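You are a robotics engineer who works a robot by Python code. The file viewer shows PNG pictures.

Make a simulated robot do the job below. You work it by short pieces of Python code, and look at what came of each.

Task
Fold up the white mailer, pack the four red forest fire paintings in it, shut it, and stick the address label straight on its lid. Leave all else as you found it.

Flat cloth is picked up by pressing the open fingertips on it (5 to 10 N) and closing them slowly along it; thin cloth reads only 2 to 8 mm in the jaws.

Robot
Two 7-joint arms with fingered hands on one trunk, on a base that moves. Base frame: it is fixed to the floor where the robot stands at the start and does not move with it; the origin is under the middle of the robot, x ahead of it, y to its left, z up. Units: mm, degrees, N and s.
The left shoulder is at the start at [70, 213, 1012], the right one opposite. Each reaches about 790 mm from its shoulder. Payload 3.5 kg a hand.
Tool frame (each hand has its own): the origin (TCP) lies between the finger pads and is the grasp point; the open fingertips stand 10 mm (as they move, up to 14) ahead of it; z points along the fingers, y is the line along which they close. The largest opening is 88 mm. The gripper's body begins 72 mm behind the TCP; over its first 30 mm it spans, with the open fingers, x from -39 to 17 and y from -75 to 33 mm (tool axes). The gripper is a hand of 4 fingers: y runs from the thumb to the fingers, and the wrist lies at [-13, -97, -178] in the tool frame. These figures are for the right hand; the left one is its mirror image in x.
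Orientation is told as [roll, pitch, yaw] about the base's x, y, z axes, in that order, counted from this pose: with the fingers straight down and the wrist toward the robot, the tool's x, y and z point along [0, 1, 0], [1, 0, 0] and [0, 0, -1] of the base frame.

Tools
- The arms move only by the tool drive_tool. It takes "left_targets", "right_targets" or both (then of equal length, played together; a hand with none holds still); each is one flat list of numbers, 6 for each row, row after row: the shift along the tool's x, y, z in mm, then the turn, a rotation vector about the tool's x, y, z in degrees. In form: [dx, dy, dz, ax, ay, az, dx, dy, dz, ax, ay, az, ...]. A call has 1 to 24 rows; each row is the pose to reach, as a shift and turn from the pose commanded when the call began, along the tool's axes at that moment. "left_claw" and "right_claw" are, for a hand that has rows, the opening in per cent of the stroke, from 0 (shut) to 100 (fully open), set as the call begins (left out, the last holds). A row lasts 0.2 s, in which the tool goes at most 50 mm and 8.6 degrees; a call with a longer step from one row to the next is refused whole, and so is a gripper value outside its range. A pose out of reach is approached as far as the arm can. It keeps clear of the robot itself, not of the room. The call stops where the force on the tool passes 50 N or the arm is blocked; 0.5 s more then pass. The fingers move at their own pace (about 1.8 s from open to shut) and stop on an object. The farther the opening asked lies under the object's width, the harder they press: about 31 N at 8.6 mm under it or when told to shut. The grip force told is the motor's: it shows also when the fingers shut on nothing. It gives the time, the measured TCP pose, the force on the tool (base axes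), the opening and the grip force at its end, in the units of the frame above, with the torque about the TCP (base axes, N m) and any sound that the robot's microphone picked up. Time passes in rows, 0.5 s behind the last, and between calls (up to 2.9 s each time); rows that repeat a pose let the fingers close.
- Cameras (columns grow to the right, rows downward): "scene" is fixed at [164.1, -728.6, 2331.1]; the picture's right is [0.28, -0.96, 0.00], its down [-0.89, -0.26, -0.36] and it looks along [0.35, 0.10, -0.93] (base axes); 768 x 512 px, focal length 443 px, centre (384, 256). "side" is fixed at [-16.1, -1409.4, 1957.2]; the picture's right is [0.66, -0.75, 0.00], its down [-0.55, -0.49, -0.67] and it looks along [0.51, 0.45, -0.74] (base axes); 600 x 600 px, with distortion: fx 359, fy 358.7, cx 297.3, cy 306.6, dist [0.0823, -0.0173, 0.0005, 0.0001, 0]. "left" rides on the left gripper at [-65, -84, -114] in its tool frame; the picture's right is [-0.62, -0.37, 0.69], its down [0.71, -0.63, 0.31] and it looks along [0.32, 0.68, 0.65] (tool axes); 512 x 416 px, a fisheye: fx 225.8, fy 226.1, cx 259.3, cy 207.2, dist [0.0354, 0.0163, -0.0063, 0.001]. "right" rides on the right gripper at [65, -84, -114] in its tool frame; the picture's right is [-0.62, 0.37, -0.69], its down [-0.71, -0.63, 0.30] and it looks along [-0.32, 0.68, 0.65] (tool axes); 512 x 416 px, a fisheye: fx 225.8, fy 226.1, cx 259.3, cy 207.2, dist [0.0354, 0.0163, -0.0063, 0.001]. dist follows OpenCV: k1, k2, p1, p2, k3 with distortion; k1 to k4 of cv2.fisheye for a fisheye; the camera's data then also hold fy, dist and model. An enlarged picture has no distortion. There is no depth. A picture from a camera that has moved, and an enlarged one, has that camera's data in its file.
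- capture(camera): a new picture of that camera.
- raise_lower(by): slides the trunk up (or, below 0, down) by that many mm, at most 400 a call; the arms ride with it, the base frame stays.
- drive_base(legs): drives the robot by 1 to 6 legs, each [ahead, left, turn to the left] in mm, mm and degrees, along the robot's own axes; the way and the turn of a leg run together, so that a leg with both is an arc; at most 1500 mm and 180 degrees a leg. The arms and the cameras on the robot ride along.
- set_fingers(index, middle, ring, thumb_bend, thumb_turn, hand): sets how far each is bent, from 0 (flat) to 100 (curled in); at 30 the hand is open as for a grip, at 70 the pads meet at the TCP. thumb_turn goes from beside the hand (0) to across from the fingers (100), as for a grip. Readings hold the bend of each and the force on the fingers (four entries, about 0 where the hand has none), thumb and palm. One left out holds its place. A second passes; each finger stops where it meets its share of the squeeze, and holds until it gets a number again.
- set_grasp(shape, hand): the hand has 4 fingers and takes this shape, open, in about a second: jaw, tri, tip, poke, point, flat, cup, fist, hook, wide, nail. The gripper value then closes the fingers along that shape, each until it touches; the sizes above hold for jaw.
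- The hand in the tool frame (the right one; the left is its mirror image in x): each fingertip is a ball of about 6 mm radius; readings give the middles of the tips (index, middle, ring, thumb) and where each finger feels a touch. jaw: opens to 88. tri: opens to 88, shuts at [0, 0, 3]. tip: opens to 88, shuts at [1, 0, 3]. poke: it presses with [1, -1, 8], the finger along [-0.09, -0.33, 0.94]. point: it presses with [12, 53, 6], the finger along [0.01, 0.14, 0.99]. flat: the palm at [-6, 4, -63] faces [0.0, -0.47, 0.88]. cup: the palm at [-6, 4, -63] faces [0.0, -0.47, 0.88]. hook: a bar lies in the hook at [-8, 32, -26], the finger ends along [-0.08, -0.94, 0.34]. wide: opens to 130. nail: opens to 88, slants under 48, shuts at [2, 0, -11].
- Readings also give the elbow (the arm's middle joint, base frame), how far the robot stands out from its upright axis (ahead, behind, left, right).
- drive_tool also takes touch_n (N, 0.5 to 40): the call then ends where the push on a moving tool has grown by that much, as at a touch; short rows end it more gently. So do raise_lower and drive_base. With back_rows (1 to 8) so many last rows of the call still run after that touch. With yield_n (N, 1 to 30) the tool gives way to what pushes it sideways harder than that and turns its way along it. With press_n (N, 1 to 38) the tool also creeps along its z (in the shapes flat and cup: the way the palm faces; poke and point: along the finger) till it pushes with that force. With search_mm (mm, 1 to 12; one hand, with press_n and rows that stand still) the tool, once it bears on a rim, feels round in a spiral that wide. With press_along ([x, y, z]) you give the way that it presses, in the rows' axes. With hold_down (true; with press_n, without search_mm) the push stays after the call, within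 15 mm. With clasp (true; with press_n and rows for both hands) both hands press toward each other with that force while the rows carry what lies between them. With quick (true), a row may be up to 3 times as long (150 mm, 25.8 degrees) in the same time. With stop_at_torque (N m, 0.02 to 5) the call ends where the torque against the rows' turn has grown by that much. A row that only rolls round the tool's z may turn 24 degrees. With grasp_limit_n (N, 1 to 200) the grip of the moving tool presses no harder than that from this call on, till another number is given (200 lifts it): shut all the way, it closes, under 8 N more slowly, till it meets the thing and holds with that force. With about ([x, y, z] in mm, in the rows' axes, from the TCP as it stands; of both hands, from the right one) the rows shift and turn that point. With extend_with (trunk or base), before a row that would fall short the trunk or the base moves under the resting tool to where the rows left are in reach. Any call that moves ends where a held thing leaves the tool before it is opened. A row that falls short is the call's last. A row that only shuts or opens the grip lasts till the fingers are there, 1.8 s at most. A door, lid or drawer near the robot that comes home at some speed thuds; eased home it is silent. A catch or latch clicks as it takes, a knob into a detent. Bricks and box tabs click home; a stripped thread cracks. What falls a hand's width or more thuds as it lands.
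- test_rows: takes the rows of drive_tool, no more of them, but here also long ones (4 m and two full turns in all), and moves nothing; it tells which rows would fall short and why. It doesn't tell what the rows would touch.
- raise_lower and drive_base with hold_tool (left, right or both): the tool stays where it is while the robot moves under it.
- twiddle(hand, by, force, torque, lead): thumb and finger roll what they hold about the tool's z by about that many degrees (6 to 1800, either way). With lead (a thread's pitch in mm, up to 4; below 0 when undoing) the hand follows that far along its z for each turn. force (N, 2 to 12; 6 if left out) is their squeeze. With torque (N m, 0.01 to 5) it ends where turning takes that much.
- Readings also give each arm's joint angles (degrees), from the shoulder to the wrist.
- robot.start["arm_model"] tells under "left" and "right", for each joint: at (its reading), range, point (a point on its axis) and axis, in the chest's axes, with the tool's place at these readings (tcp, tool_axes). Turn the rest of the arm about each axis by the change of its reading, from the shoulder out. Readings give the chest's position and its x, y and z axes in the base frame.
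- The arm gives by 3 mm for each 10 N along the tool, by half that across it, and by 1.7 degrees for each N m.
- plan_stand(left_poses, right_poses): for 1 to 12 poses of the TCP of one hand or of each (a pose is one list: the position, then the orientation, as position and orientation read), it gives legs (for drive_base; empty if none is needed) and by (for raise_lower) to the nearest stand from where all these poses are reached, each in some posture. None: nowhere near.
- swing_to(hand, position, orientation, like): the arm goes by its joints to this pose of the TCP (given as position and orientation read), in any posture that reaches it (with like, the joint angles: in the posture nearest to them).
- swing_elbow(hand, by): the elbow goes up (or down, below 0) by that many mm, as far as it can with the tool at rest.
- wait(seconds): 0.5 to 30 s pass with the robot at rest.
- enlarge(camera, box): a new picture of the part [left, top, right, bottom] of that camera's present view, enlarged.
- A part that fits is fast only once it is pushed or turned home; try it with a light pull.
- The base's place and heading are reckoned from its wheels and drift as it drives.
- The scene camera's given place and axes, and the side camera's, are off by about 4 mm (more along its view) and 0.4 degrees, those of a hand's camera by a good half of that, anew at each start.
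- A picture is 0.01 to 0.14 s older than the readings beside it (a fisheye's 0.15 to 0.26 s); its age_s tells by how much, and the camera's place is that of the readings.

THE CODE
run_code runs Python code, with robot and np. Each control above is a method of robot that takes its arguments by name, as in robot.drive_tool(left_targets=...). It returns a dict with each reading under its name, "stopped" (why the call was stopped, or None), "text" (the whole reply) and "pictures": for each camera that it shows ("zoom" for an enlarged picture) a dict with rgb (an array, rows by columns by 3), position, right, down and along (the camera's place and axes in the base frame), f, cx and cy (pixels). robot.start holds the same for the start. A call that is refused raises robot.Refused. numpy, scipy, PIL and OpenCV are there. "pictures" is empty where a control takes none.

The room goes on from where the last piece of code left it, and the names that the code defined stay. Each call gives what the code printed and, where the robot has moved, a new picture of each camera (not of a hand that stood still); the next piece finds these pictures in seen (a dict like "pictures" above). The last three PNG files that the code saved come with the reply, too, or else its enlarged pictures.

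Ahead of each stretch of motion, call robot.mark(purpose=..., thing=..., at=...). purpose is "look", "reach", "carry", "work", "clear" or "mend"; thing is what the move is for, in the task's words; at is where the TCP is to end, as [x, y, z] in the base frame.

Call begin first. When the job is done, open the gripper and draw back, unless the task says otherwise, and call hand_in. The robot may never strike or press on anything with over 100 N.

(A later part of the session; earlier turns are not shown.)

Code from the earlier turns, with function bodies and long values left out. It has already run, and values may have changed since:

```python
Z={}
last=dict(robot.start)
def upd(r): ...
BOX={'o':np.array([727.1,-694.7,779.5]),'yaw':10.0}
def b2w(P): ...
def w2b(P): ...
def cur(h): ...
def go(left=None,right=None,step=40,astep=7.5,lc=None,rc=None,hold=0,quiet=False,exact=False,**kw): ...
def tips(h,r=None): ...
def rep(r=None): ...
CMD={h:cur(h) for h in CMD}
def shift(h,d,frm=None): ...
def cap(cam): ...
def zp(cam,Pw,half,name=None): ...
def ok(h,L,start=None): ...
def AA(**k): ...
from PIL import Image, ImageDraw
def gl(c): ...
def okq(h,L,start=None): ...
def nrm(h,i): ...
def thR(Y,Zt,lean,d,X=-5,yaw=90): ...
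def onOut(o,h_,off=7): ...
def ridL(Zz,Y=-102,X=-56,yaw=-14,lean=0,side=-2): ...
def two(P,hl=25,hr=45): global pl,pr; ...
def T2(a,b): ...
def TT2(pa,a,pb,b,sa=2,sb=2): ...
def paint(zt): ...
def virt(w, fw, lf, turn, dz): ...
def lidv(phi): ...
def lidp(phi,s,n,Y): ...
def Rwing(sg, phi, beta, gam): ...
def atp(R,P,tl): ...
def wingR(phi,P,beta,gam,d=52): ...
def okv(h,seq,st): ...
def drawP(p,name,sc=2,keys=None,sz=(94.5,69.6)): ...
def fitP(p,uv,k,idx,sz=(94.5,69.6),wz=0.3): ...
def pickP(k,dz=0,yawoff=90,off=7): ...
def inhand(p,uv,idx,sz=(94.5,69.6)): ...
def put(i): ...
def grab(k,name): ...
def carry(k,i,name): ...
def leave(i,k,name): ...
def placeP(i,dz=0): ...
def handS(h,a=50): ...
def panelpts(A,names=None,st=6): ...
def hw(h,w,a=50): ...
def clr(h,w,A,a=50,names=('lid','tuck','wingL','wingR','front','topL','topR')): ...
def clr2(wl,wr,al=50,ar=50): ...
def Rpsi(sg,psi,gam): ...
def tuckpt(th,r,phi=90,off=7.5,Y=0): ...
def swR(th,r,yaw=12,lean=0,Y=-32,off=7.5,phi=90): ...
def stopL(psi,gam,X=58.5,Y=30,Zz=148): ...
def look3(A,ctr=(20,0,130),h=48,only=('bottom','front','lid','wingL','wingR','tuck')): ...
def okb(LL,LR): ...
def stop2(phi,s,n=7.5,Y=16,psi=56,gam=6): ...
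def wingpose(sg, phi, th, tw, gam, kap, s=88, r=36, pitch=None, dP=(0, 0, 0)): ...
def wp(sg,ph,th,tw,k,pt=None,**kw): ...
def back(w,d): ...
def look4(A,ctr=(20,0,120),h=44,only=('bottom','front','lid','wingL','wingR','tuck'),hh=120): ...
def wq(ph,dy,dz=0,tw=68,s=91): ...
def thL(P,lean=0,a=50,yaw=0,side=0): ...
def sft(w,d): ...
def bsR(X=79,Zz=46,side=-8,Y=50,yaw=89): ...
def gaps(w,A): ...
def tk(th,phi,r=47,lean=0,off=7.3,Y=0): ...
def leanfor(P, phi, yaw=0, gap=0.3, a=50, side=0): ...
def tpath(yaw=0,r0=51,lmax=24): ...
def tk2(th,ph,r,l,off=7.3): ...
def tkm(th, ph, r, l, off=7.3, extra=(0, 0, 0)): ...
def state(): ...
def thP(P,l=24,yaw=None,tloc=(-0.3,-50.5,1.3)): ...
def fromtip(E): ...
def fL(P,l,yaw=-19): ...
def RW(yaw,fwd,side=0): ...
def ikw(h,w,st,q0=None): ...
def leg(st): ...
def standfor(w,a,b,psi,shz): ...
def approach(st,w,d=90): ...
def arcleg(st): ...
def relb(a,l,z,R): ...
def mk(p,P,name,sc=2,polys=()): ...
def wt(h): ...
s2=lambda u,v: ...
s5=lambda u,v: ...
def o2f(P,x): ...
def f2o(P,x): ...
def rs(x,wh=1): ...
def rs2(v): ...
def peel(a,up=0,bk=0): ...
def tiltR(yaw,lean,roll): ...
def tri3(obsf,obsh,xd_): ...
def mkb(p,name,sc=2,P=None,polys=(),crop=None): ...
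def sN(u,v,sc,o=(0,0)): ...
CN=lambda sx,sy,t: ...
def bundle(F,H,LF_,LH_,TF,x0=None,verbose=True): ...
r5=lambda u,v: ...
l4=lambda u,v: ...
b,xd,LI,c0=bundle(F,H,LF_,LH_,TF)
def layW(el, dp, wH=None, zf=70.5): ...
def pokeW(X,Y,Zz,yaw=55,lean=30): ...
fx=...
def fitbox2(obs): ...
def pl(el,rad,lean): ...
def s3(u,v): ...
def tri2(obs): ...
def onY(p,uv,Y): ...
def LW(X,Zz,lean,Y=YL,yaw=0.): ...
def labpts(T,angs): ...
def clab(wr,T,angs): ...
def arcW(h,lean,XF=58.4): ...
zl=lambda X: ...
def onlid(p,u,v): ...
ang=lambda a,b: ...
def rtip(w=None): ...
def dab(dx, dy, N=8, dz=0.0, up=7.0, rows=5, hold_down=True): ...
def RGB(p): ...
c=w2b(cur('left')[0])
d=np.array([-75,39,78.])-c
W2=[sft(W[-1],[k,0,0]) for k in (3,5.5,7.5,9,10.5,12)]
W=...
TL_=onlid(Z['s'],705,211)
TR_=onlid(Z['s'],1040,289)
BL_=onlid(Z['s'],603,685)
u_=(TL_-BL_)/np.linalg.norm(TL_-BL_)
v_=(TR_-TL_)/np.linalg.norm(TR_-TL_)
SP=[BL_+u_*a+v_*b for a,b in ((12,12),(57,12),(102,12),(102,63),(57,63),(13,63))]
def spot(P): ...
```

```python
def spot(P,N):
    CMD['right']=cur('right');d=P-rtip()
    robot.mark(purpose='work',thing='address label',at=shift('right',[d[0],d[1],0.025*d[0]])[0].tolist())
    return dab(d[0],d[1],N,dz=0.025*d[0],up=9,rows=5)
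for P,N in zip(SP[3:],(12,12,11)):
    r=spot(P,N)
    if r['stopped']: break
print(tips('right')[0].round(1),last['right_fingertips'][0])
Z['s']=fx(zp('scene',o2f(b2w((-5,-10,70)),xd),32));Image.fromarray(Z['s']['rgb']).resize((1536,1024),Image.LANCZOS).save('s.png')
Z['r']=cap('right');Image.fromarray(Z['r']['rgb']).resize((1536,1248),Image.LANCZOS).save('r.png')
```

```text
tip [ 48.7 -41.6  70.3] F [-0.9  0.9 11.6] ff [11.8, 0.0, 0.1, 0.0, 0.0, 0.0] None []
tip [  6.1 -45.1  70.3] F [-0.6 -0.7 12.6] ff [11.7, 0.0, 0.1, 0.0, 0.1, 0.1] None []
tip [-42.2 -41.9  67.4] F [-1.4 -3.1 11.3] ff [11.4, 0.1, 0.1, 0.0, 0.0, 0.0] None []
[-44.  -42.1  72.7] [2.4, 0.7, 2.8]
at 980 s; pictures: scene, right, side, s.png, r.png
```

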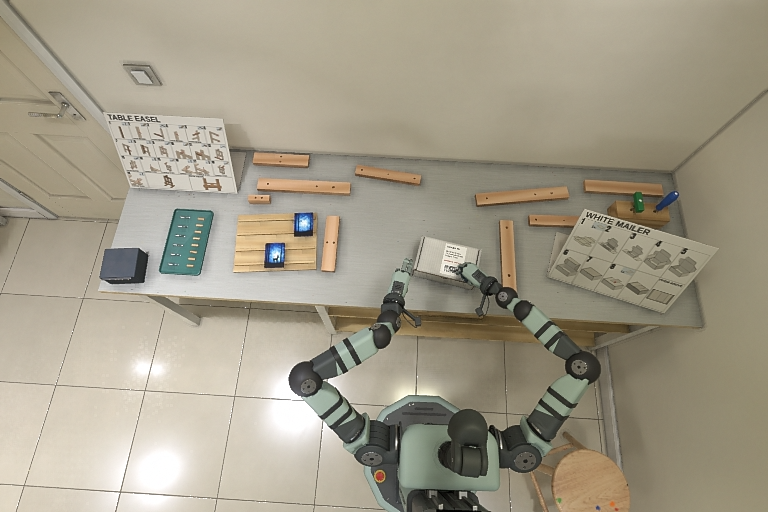

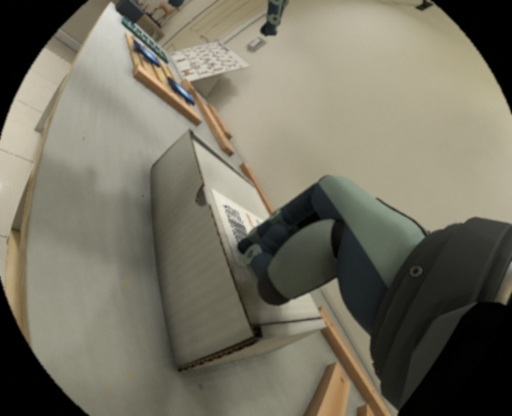

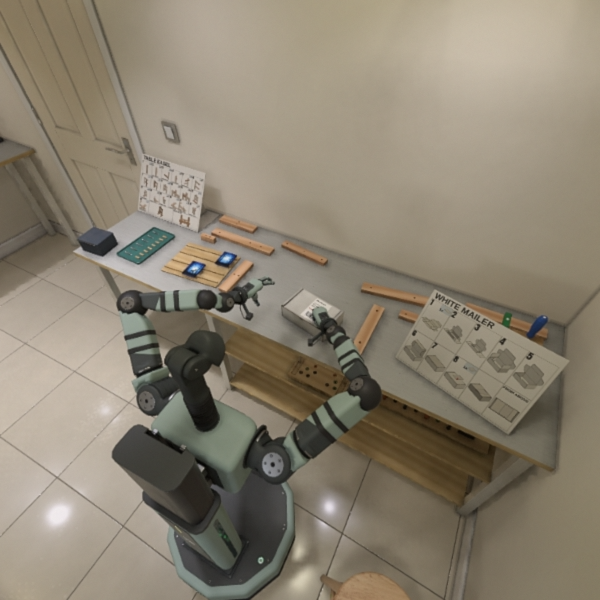

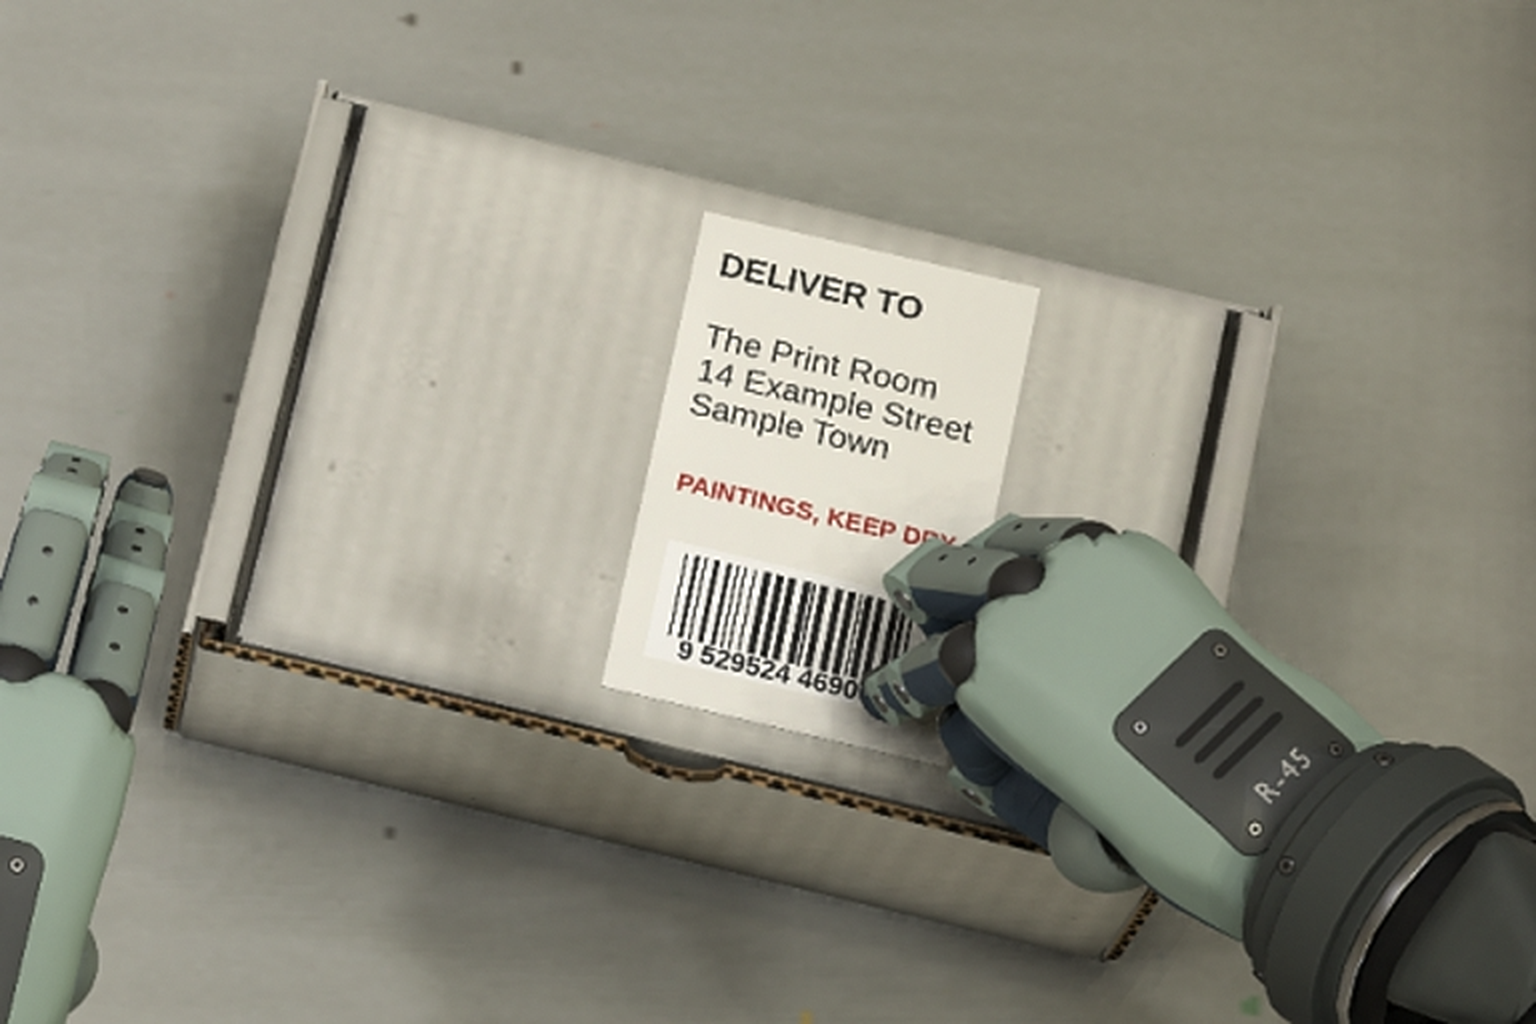

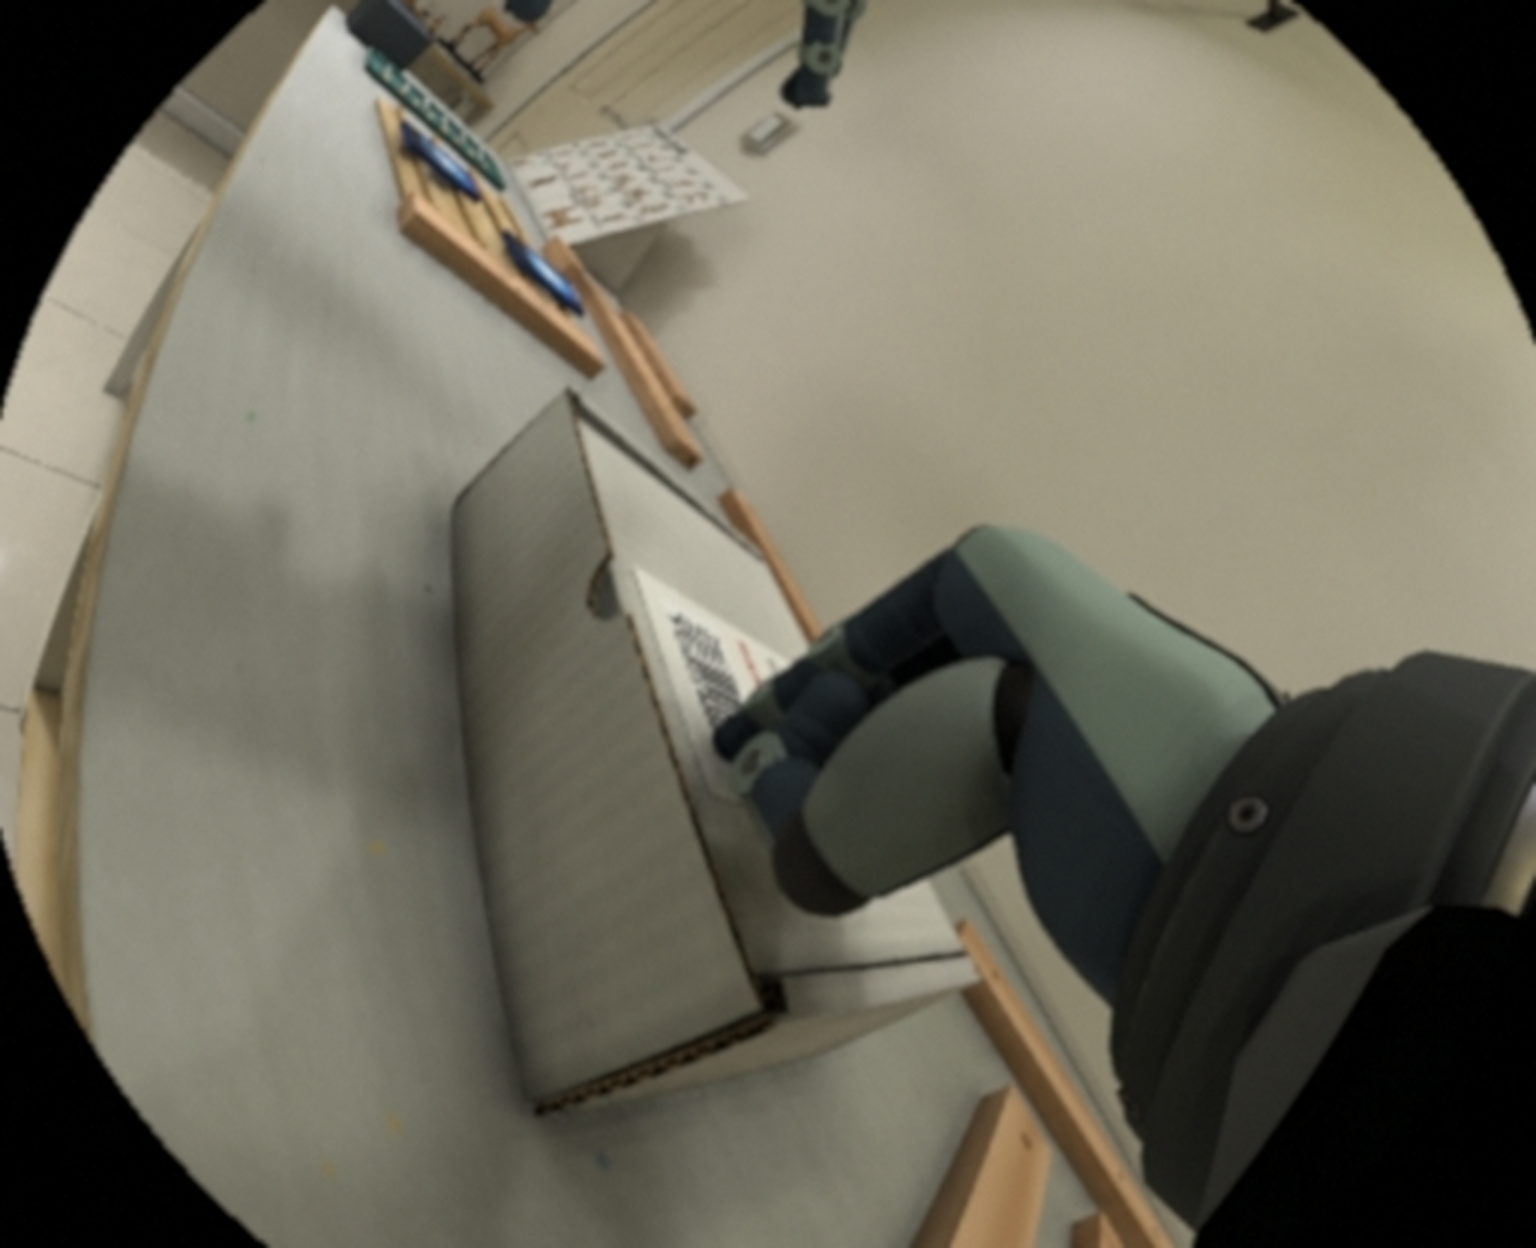

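```python
CMD['right']=cur('right')
W=[shift('right',d) for d in ([0,0,6],[-2,-1,20],[-12,-6,44],[-32,-18,70],[-56,-34,92],[-76,-46,106],[-84,-50,110])]
robot.mark(purpose='clear',thing='white mailer',at=W[-1][0].tolist())
if ok('right',W):
    r=go(right=W,exact=True,quiet=True)
    r=upd(robot.set_grasp(shape='jaw',hand='right'));rep(r);print(tips('right').round(),tips('left').round())
Z['s']=fx(zp('scene',o2f(b2w((-5,-10,70)),xd),32));Image.fromarray(Z['s']['rgb']).resize((1536,1024),Image.LANCZOS).save('s.png')
Z['d']=fx(zp('side',o2f(b2w((-5,0,50)),xd),36));Image.fromarray(Z['d']['rgb']).resize((1200,1200),Image.LANCZOS).save('d.png')
Z['r']=cap('right');Image.fromarray(Z['r']['rgb']).resize((1536,1248),Image.LANCZOS).save('r.png')
```

```text
t 982.9 stopped: None []
  left [-130.7  130.4  179.1] [  0.3 -34.8  -0.4] F [-0.3 -0.2 -0.3] w 80.0 ff [0.0, 0.0, 0.0, 0.0, 0.1, 0.0] q [142  42  63 117  47  26 -30] dcmd [ 0.6 -0.4 -0.6]
  right [-126.2  -94.5  178. ] [ -0.1 -29.5  56.9] F [ 1.1 -0.7  0.1] w 78.9 ff [0.0, 0.0, 0.0, 0.0, 0.0, 0.0] q [152  46  43 112  12  -8 -53] dcmd [ 0.8  0.6 -6.8]
[[-106.  -56.  198.]
 [ -97.  -66.  196.]
 [ -86.  -74.  198.]
 [-149. -128.  153.]] [[ -89.  122.  205.]
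 [ -89.  138.  205.]
 [-162.  152.  214.]
 [-171.  131.  150.]]
at 985 s; pictures: scene, right, side, s.png, d.png, r.png
```

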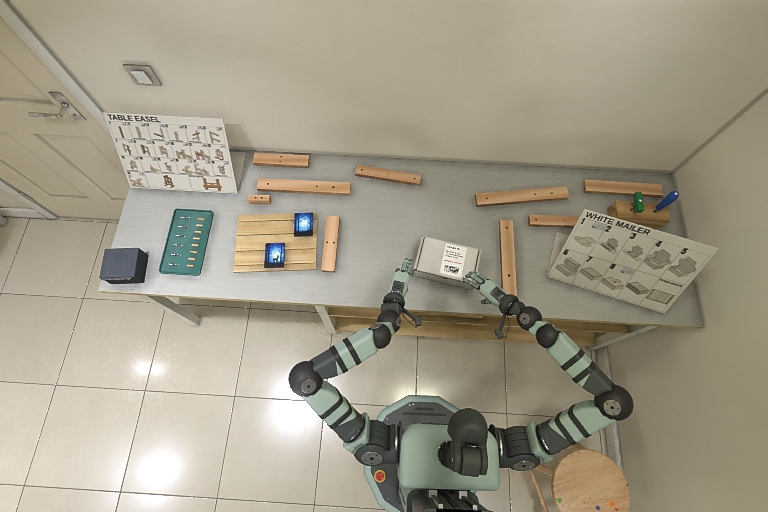

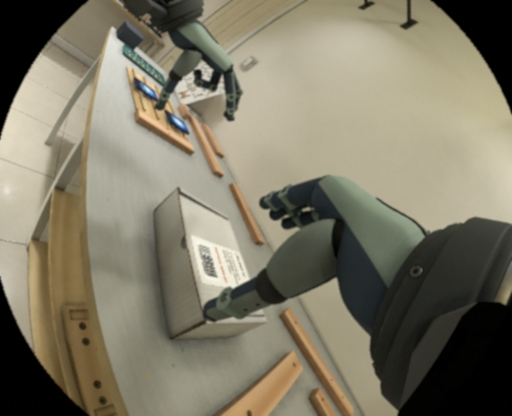

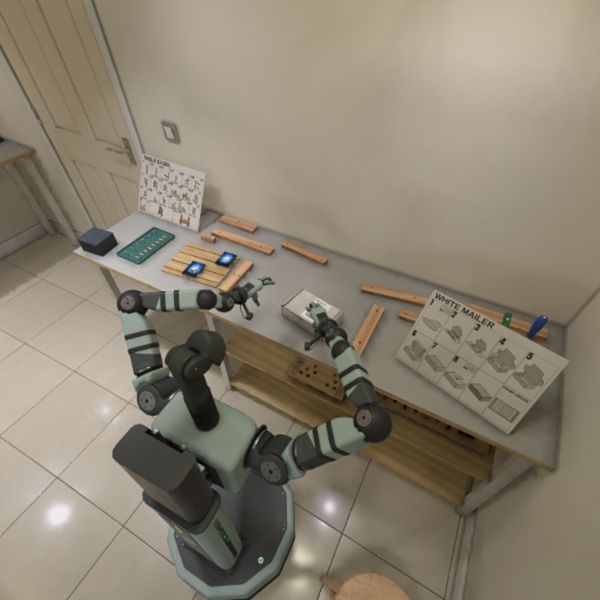

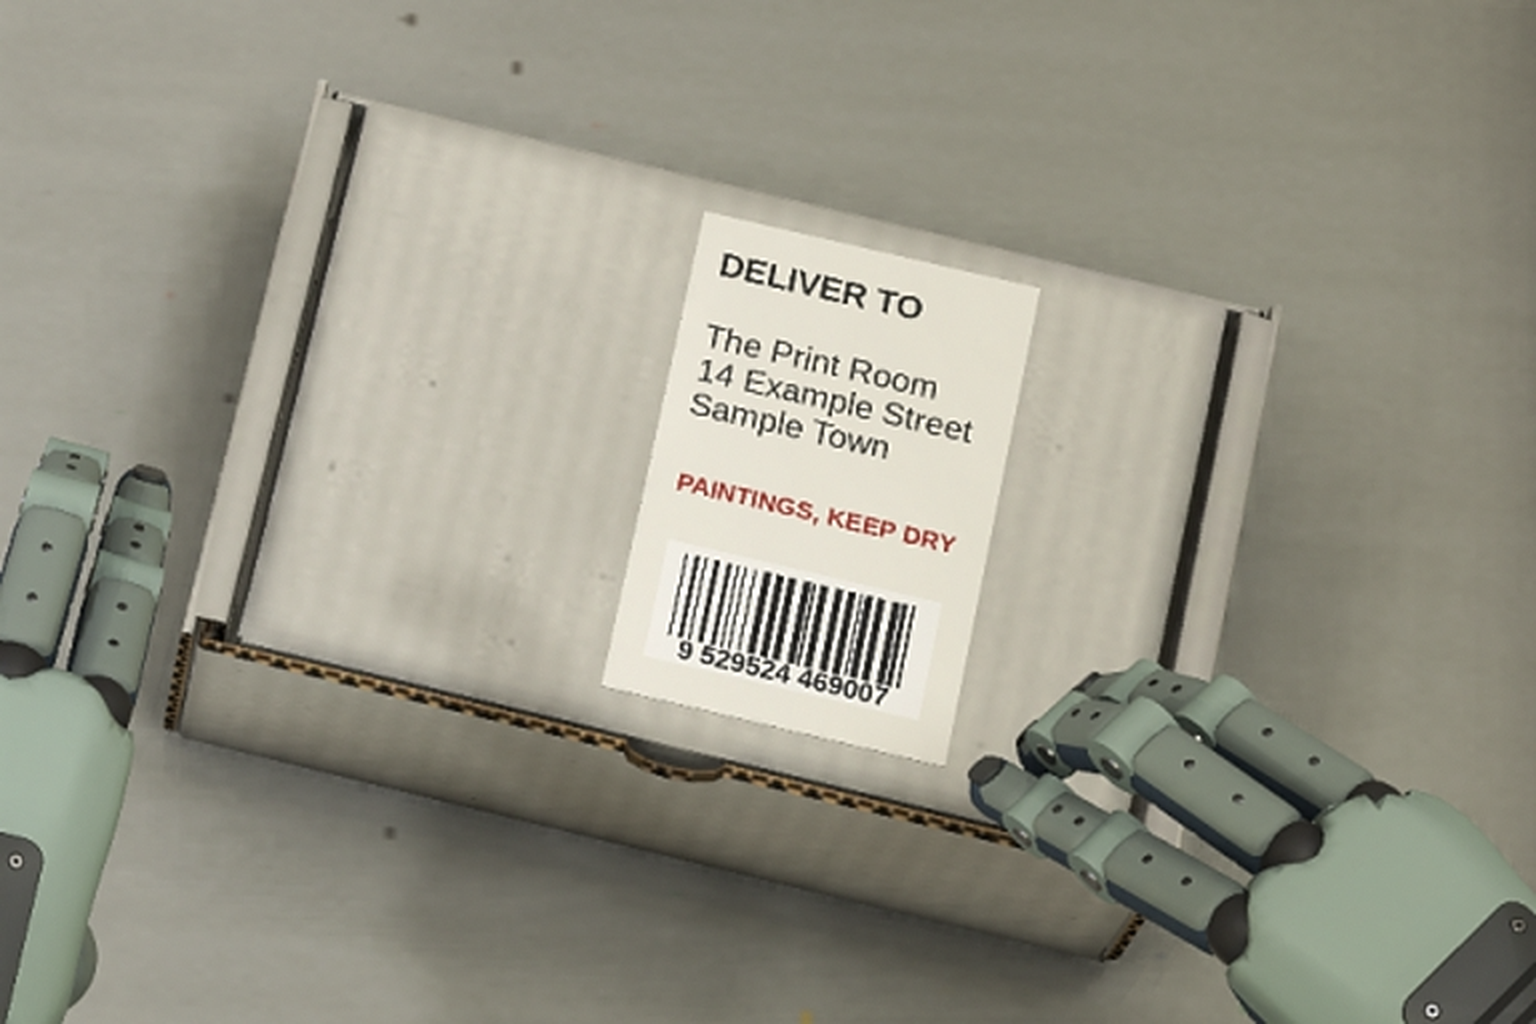

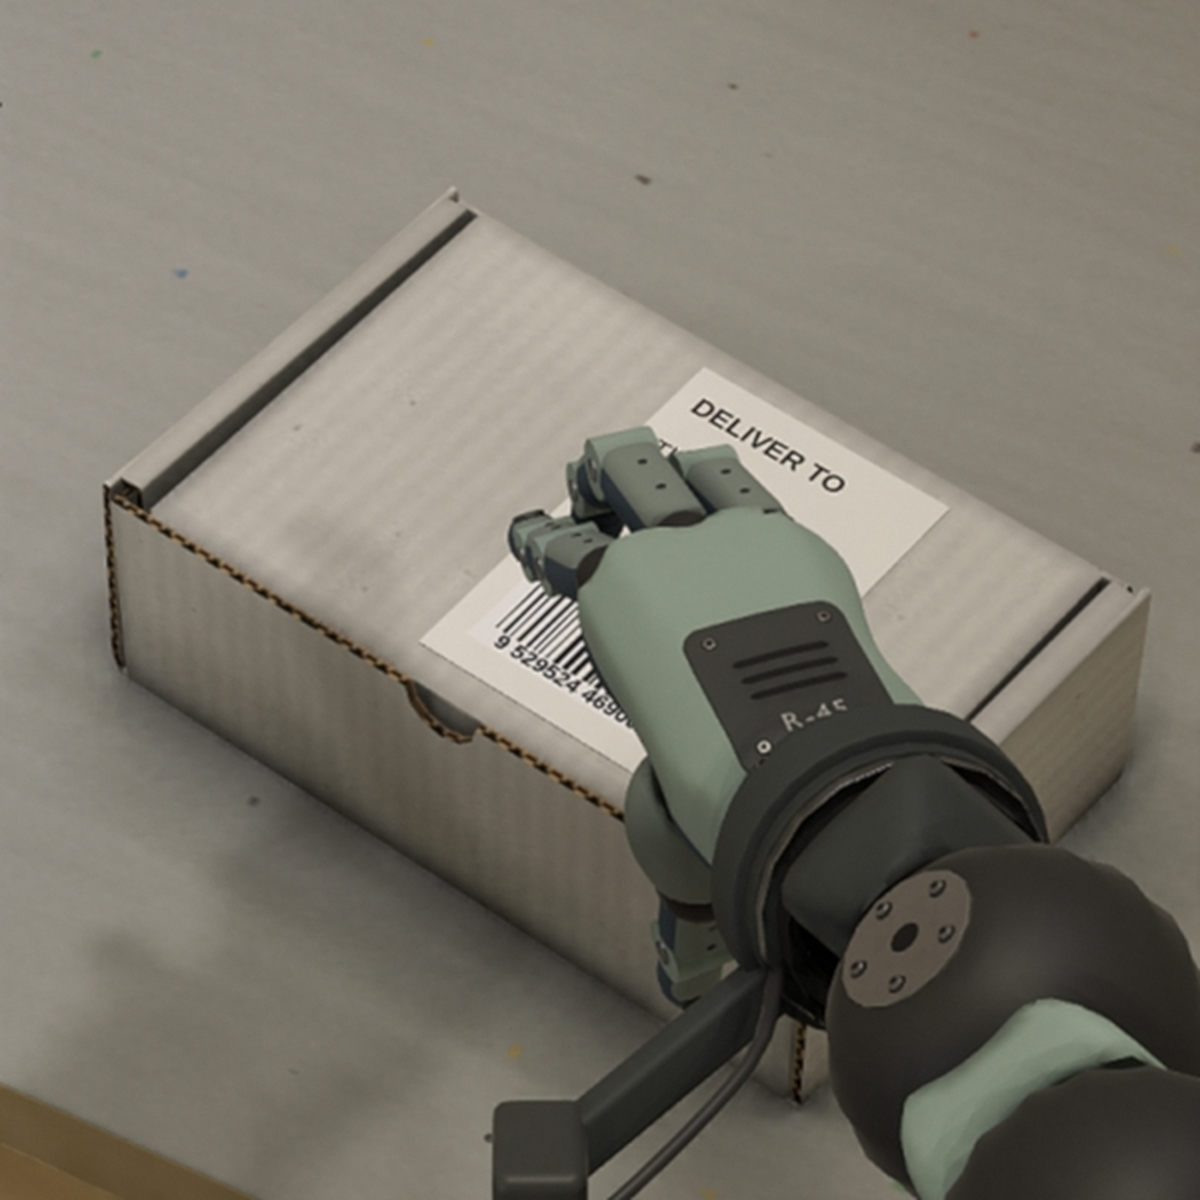

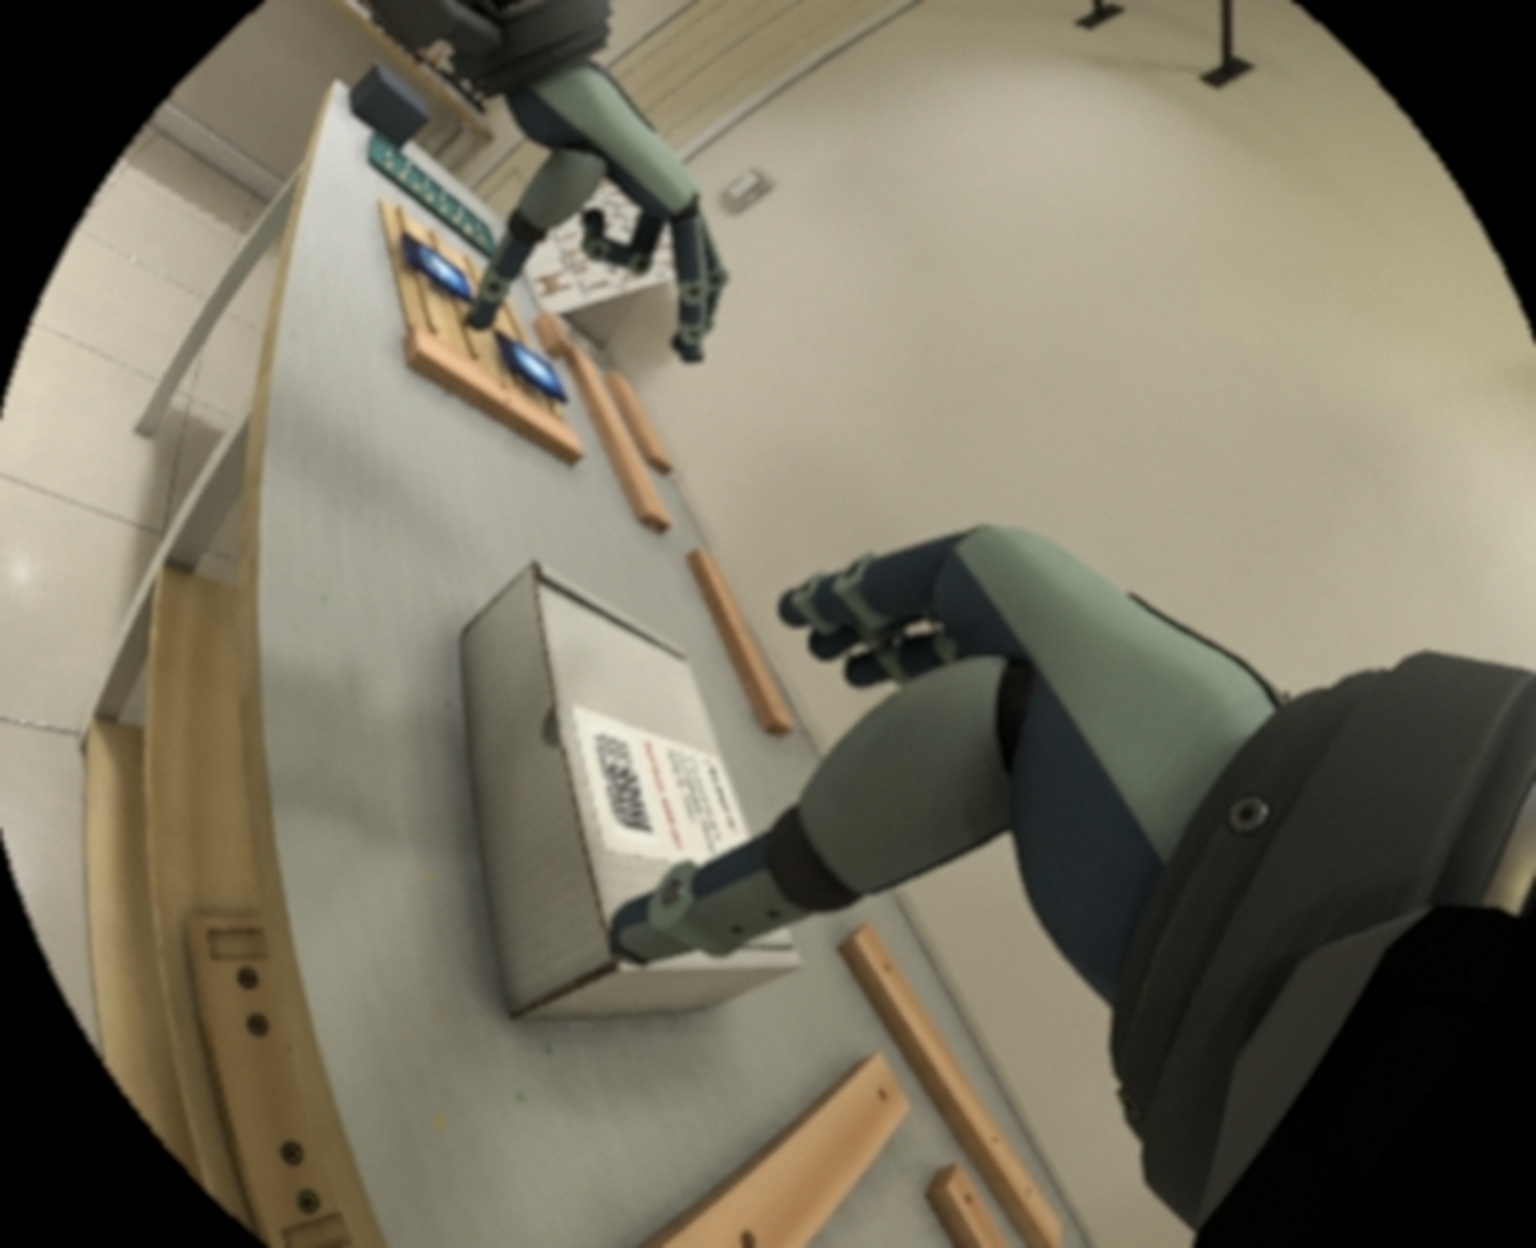

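```python
p=Z['s']
Lc=np.array([onlid(p,*q) for q in [(705,211),(1040,289),(947,765),(602,686)]]);print('label',Lc.round(1))
Bk=[onlid(p,366,104),onlid(p,1227,309)];Lf=[onlid(p,366,106),onlid(p,242,640)]
print('hinge edge',ang(Bk[0],Bk[1])-90,'label top',ang(Lc[0],Lc[1])-90,'label bottom',ang(Lc[3],Lc[2])-90,'| lid side',ang(*Lf),'label sides',ang(Lc[0],Lc[3]),ang(Lc[1],Lc[2]))
print('lid back/front X',Bk[0].round(1),Bk[1].round(1),Lf[1].round(1))
a=robot.start['pictures']['scene']['rgb'];b=robot.capture(camera='scene')['pictures']['scene']['rgb']
Image.fromarray(np.vstack([a[100:340,80:740],b[100:340,80:740]])).resize((1650,1200),Image.LANCZOS).save('cmp.png')
Image.fromarray(np.hstack([a[400:512,500:680],b[400:512,500:680]])).resize((1440,448),Image.LANCZOS).save('cmp2.png')
a=robot.start['pictures']['side']['rgb'];b=robot.capture(camera='side')['pictures']['side']['rgb']
Image.fromarray(np.vstack([a[140:520,60:590],b[140:520,60:590]])).resize((1060,1520),Image.LANCZOS).save('cmp3.png')
```

```text
label [[ 61.7  19.9  70.6]
 [ 61.1 -56.2  70.5]
 [-52.9 -56.   67.7]
 [-53.   20.4  67.7]]
hinge edge -0.7838956910433978 label top -0.4537530385777444 label bottom 0.11195255900045709 | lid side -0.0942236366645175 label sides -0.2631972615853922 -0.0917941638994895
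lid back/front X [69.  98.8 70.7] [ 66.3 -97.4  70.7] [-61.4  98.9  67.5]
at 989 s; pictures: cmp.png, cmp2.png, cmp3.png
```

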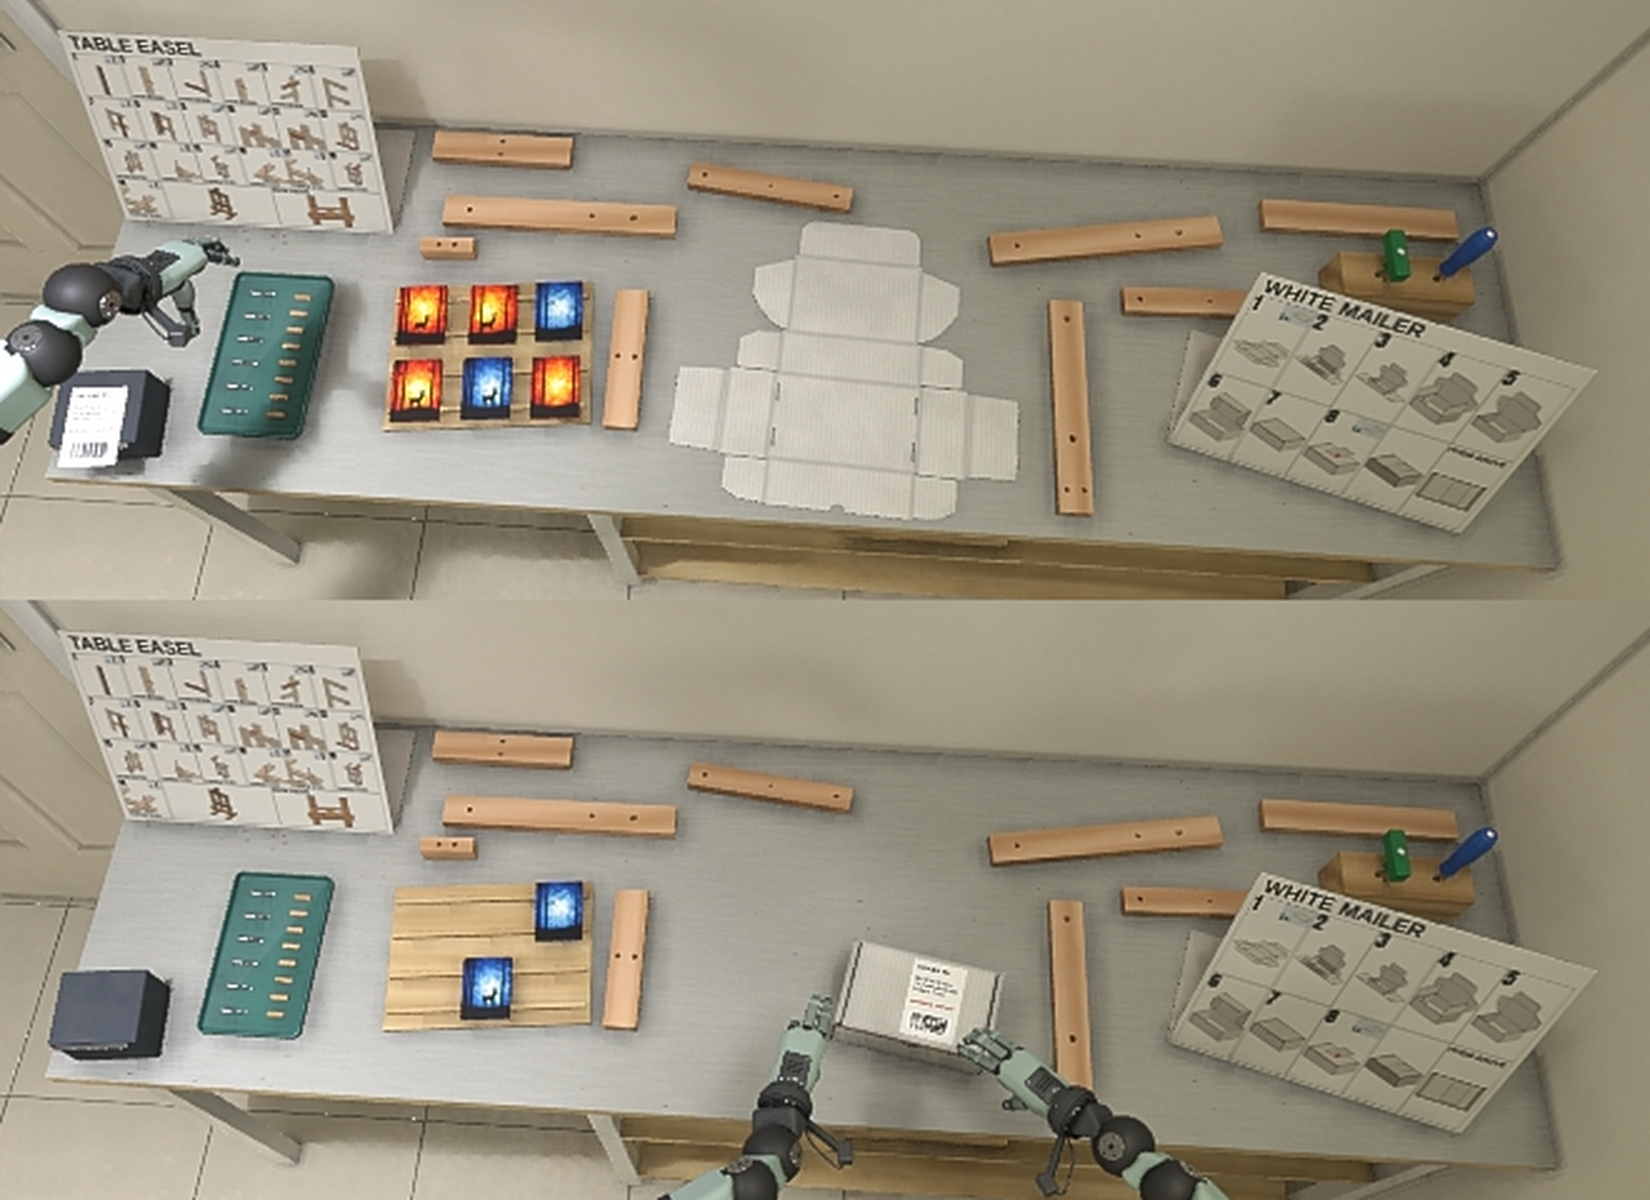

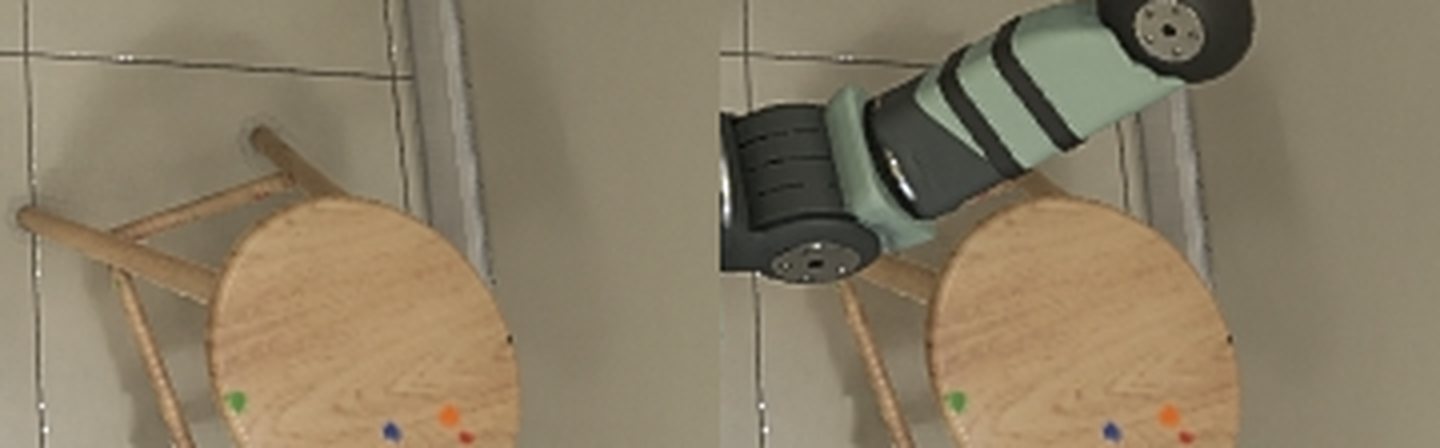

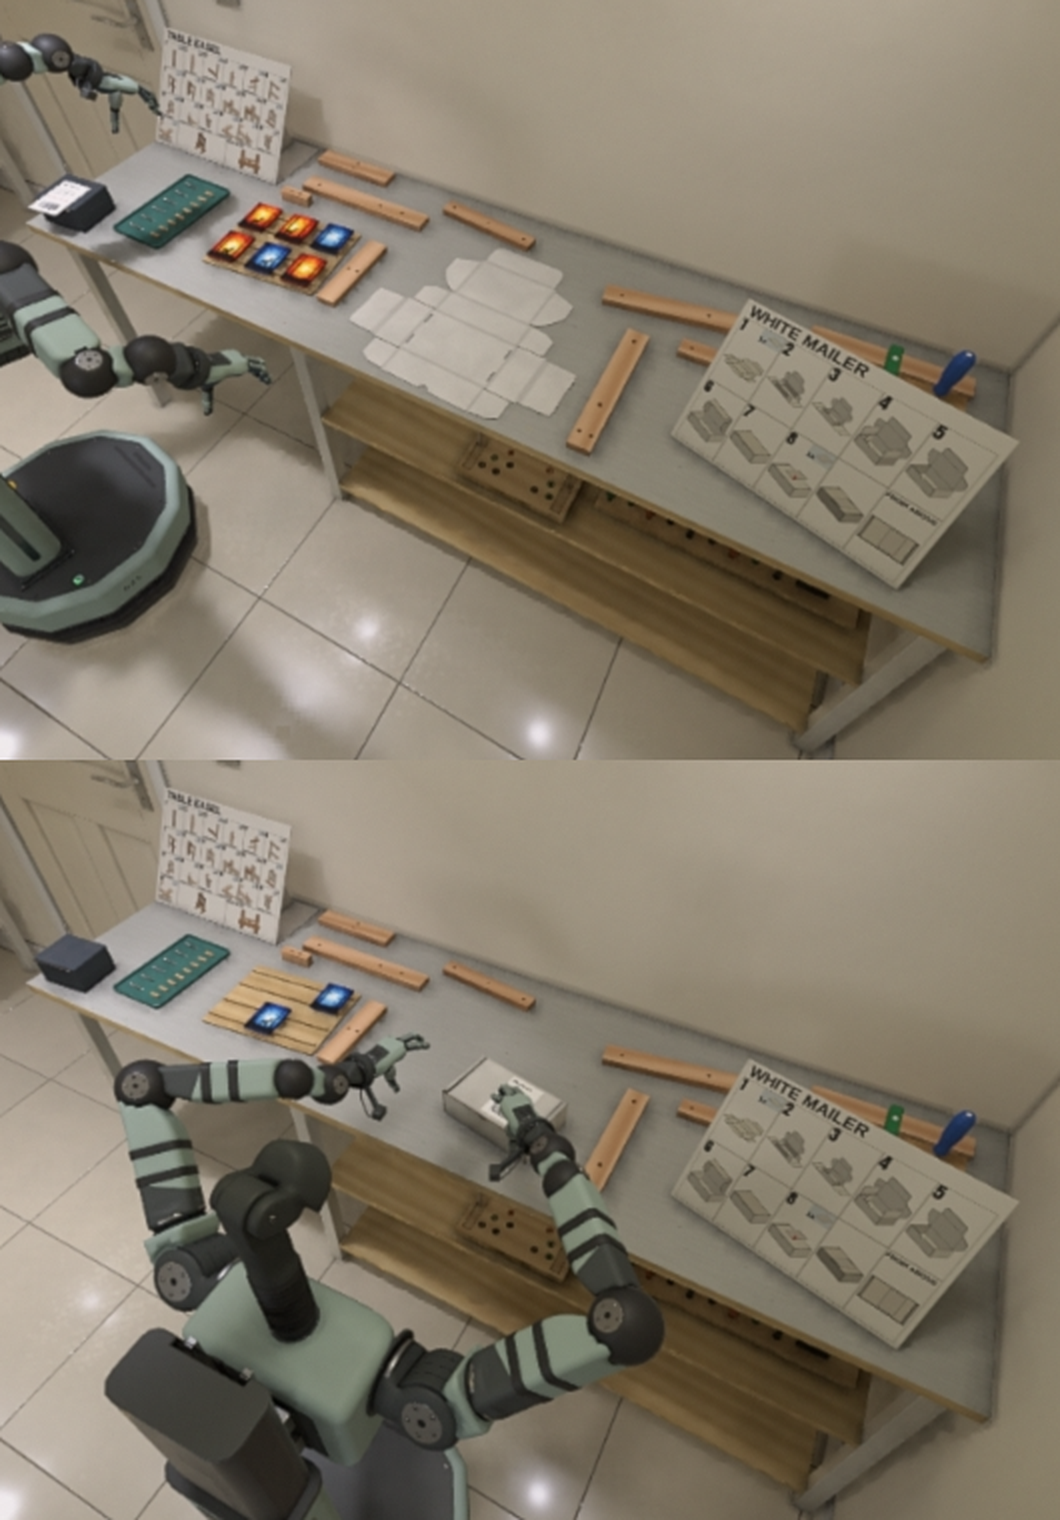

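Request:
hand_in()

```text
Handed in.
```

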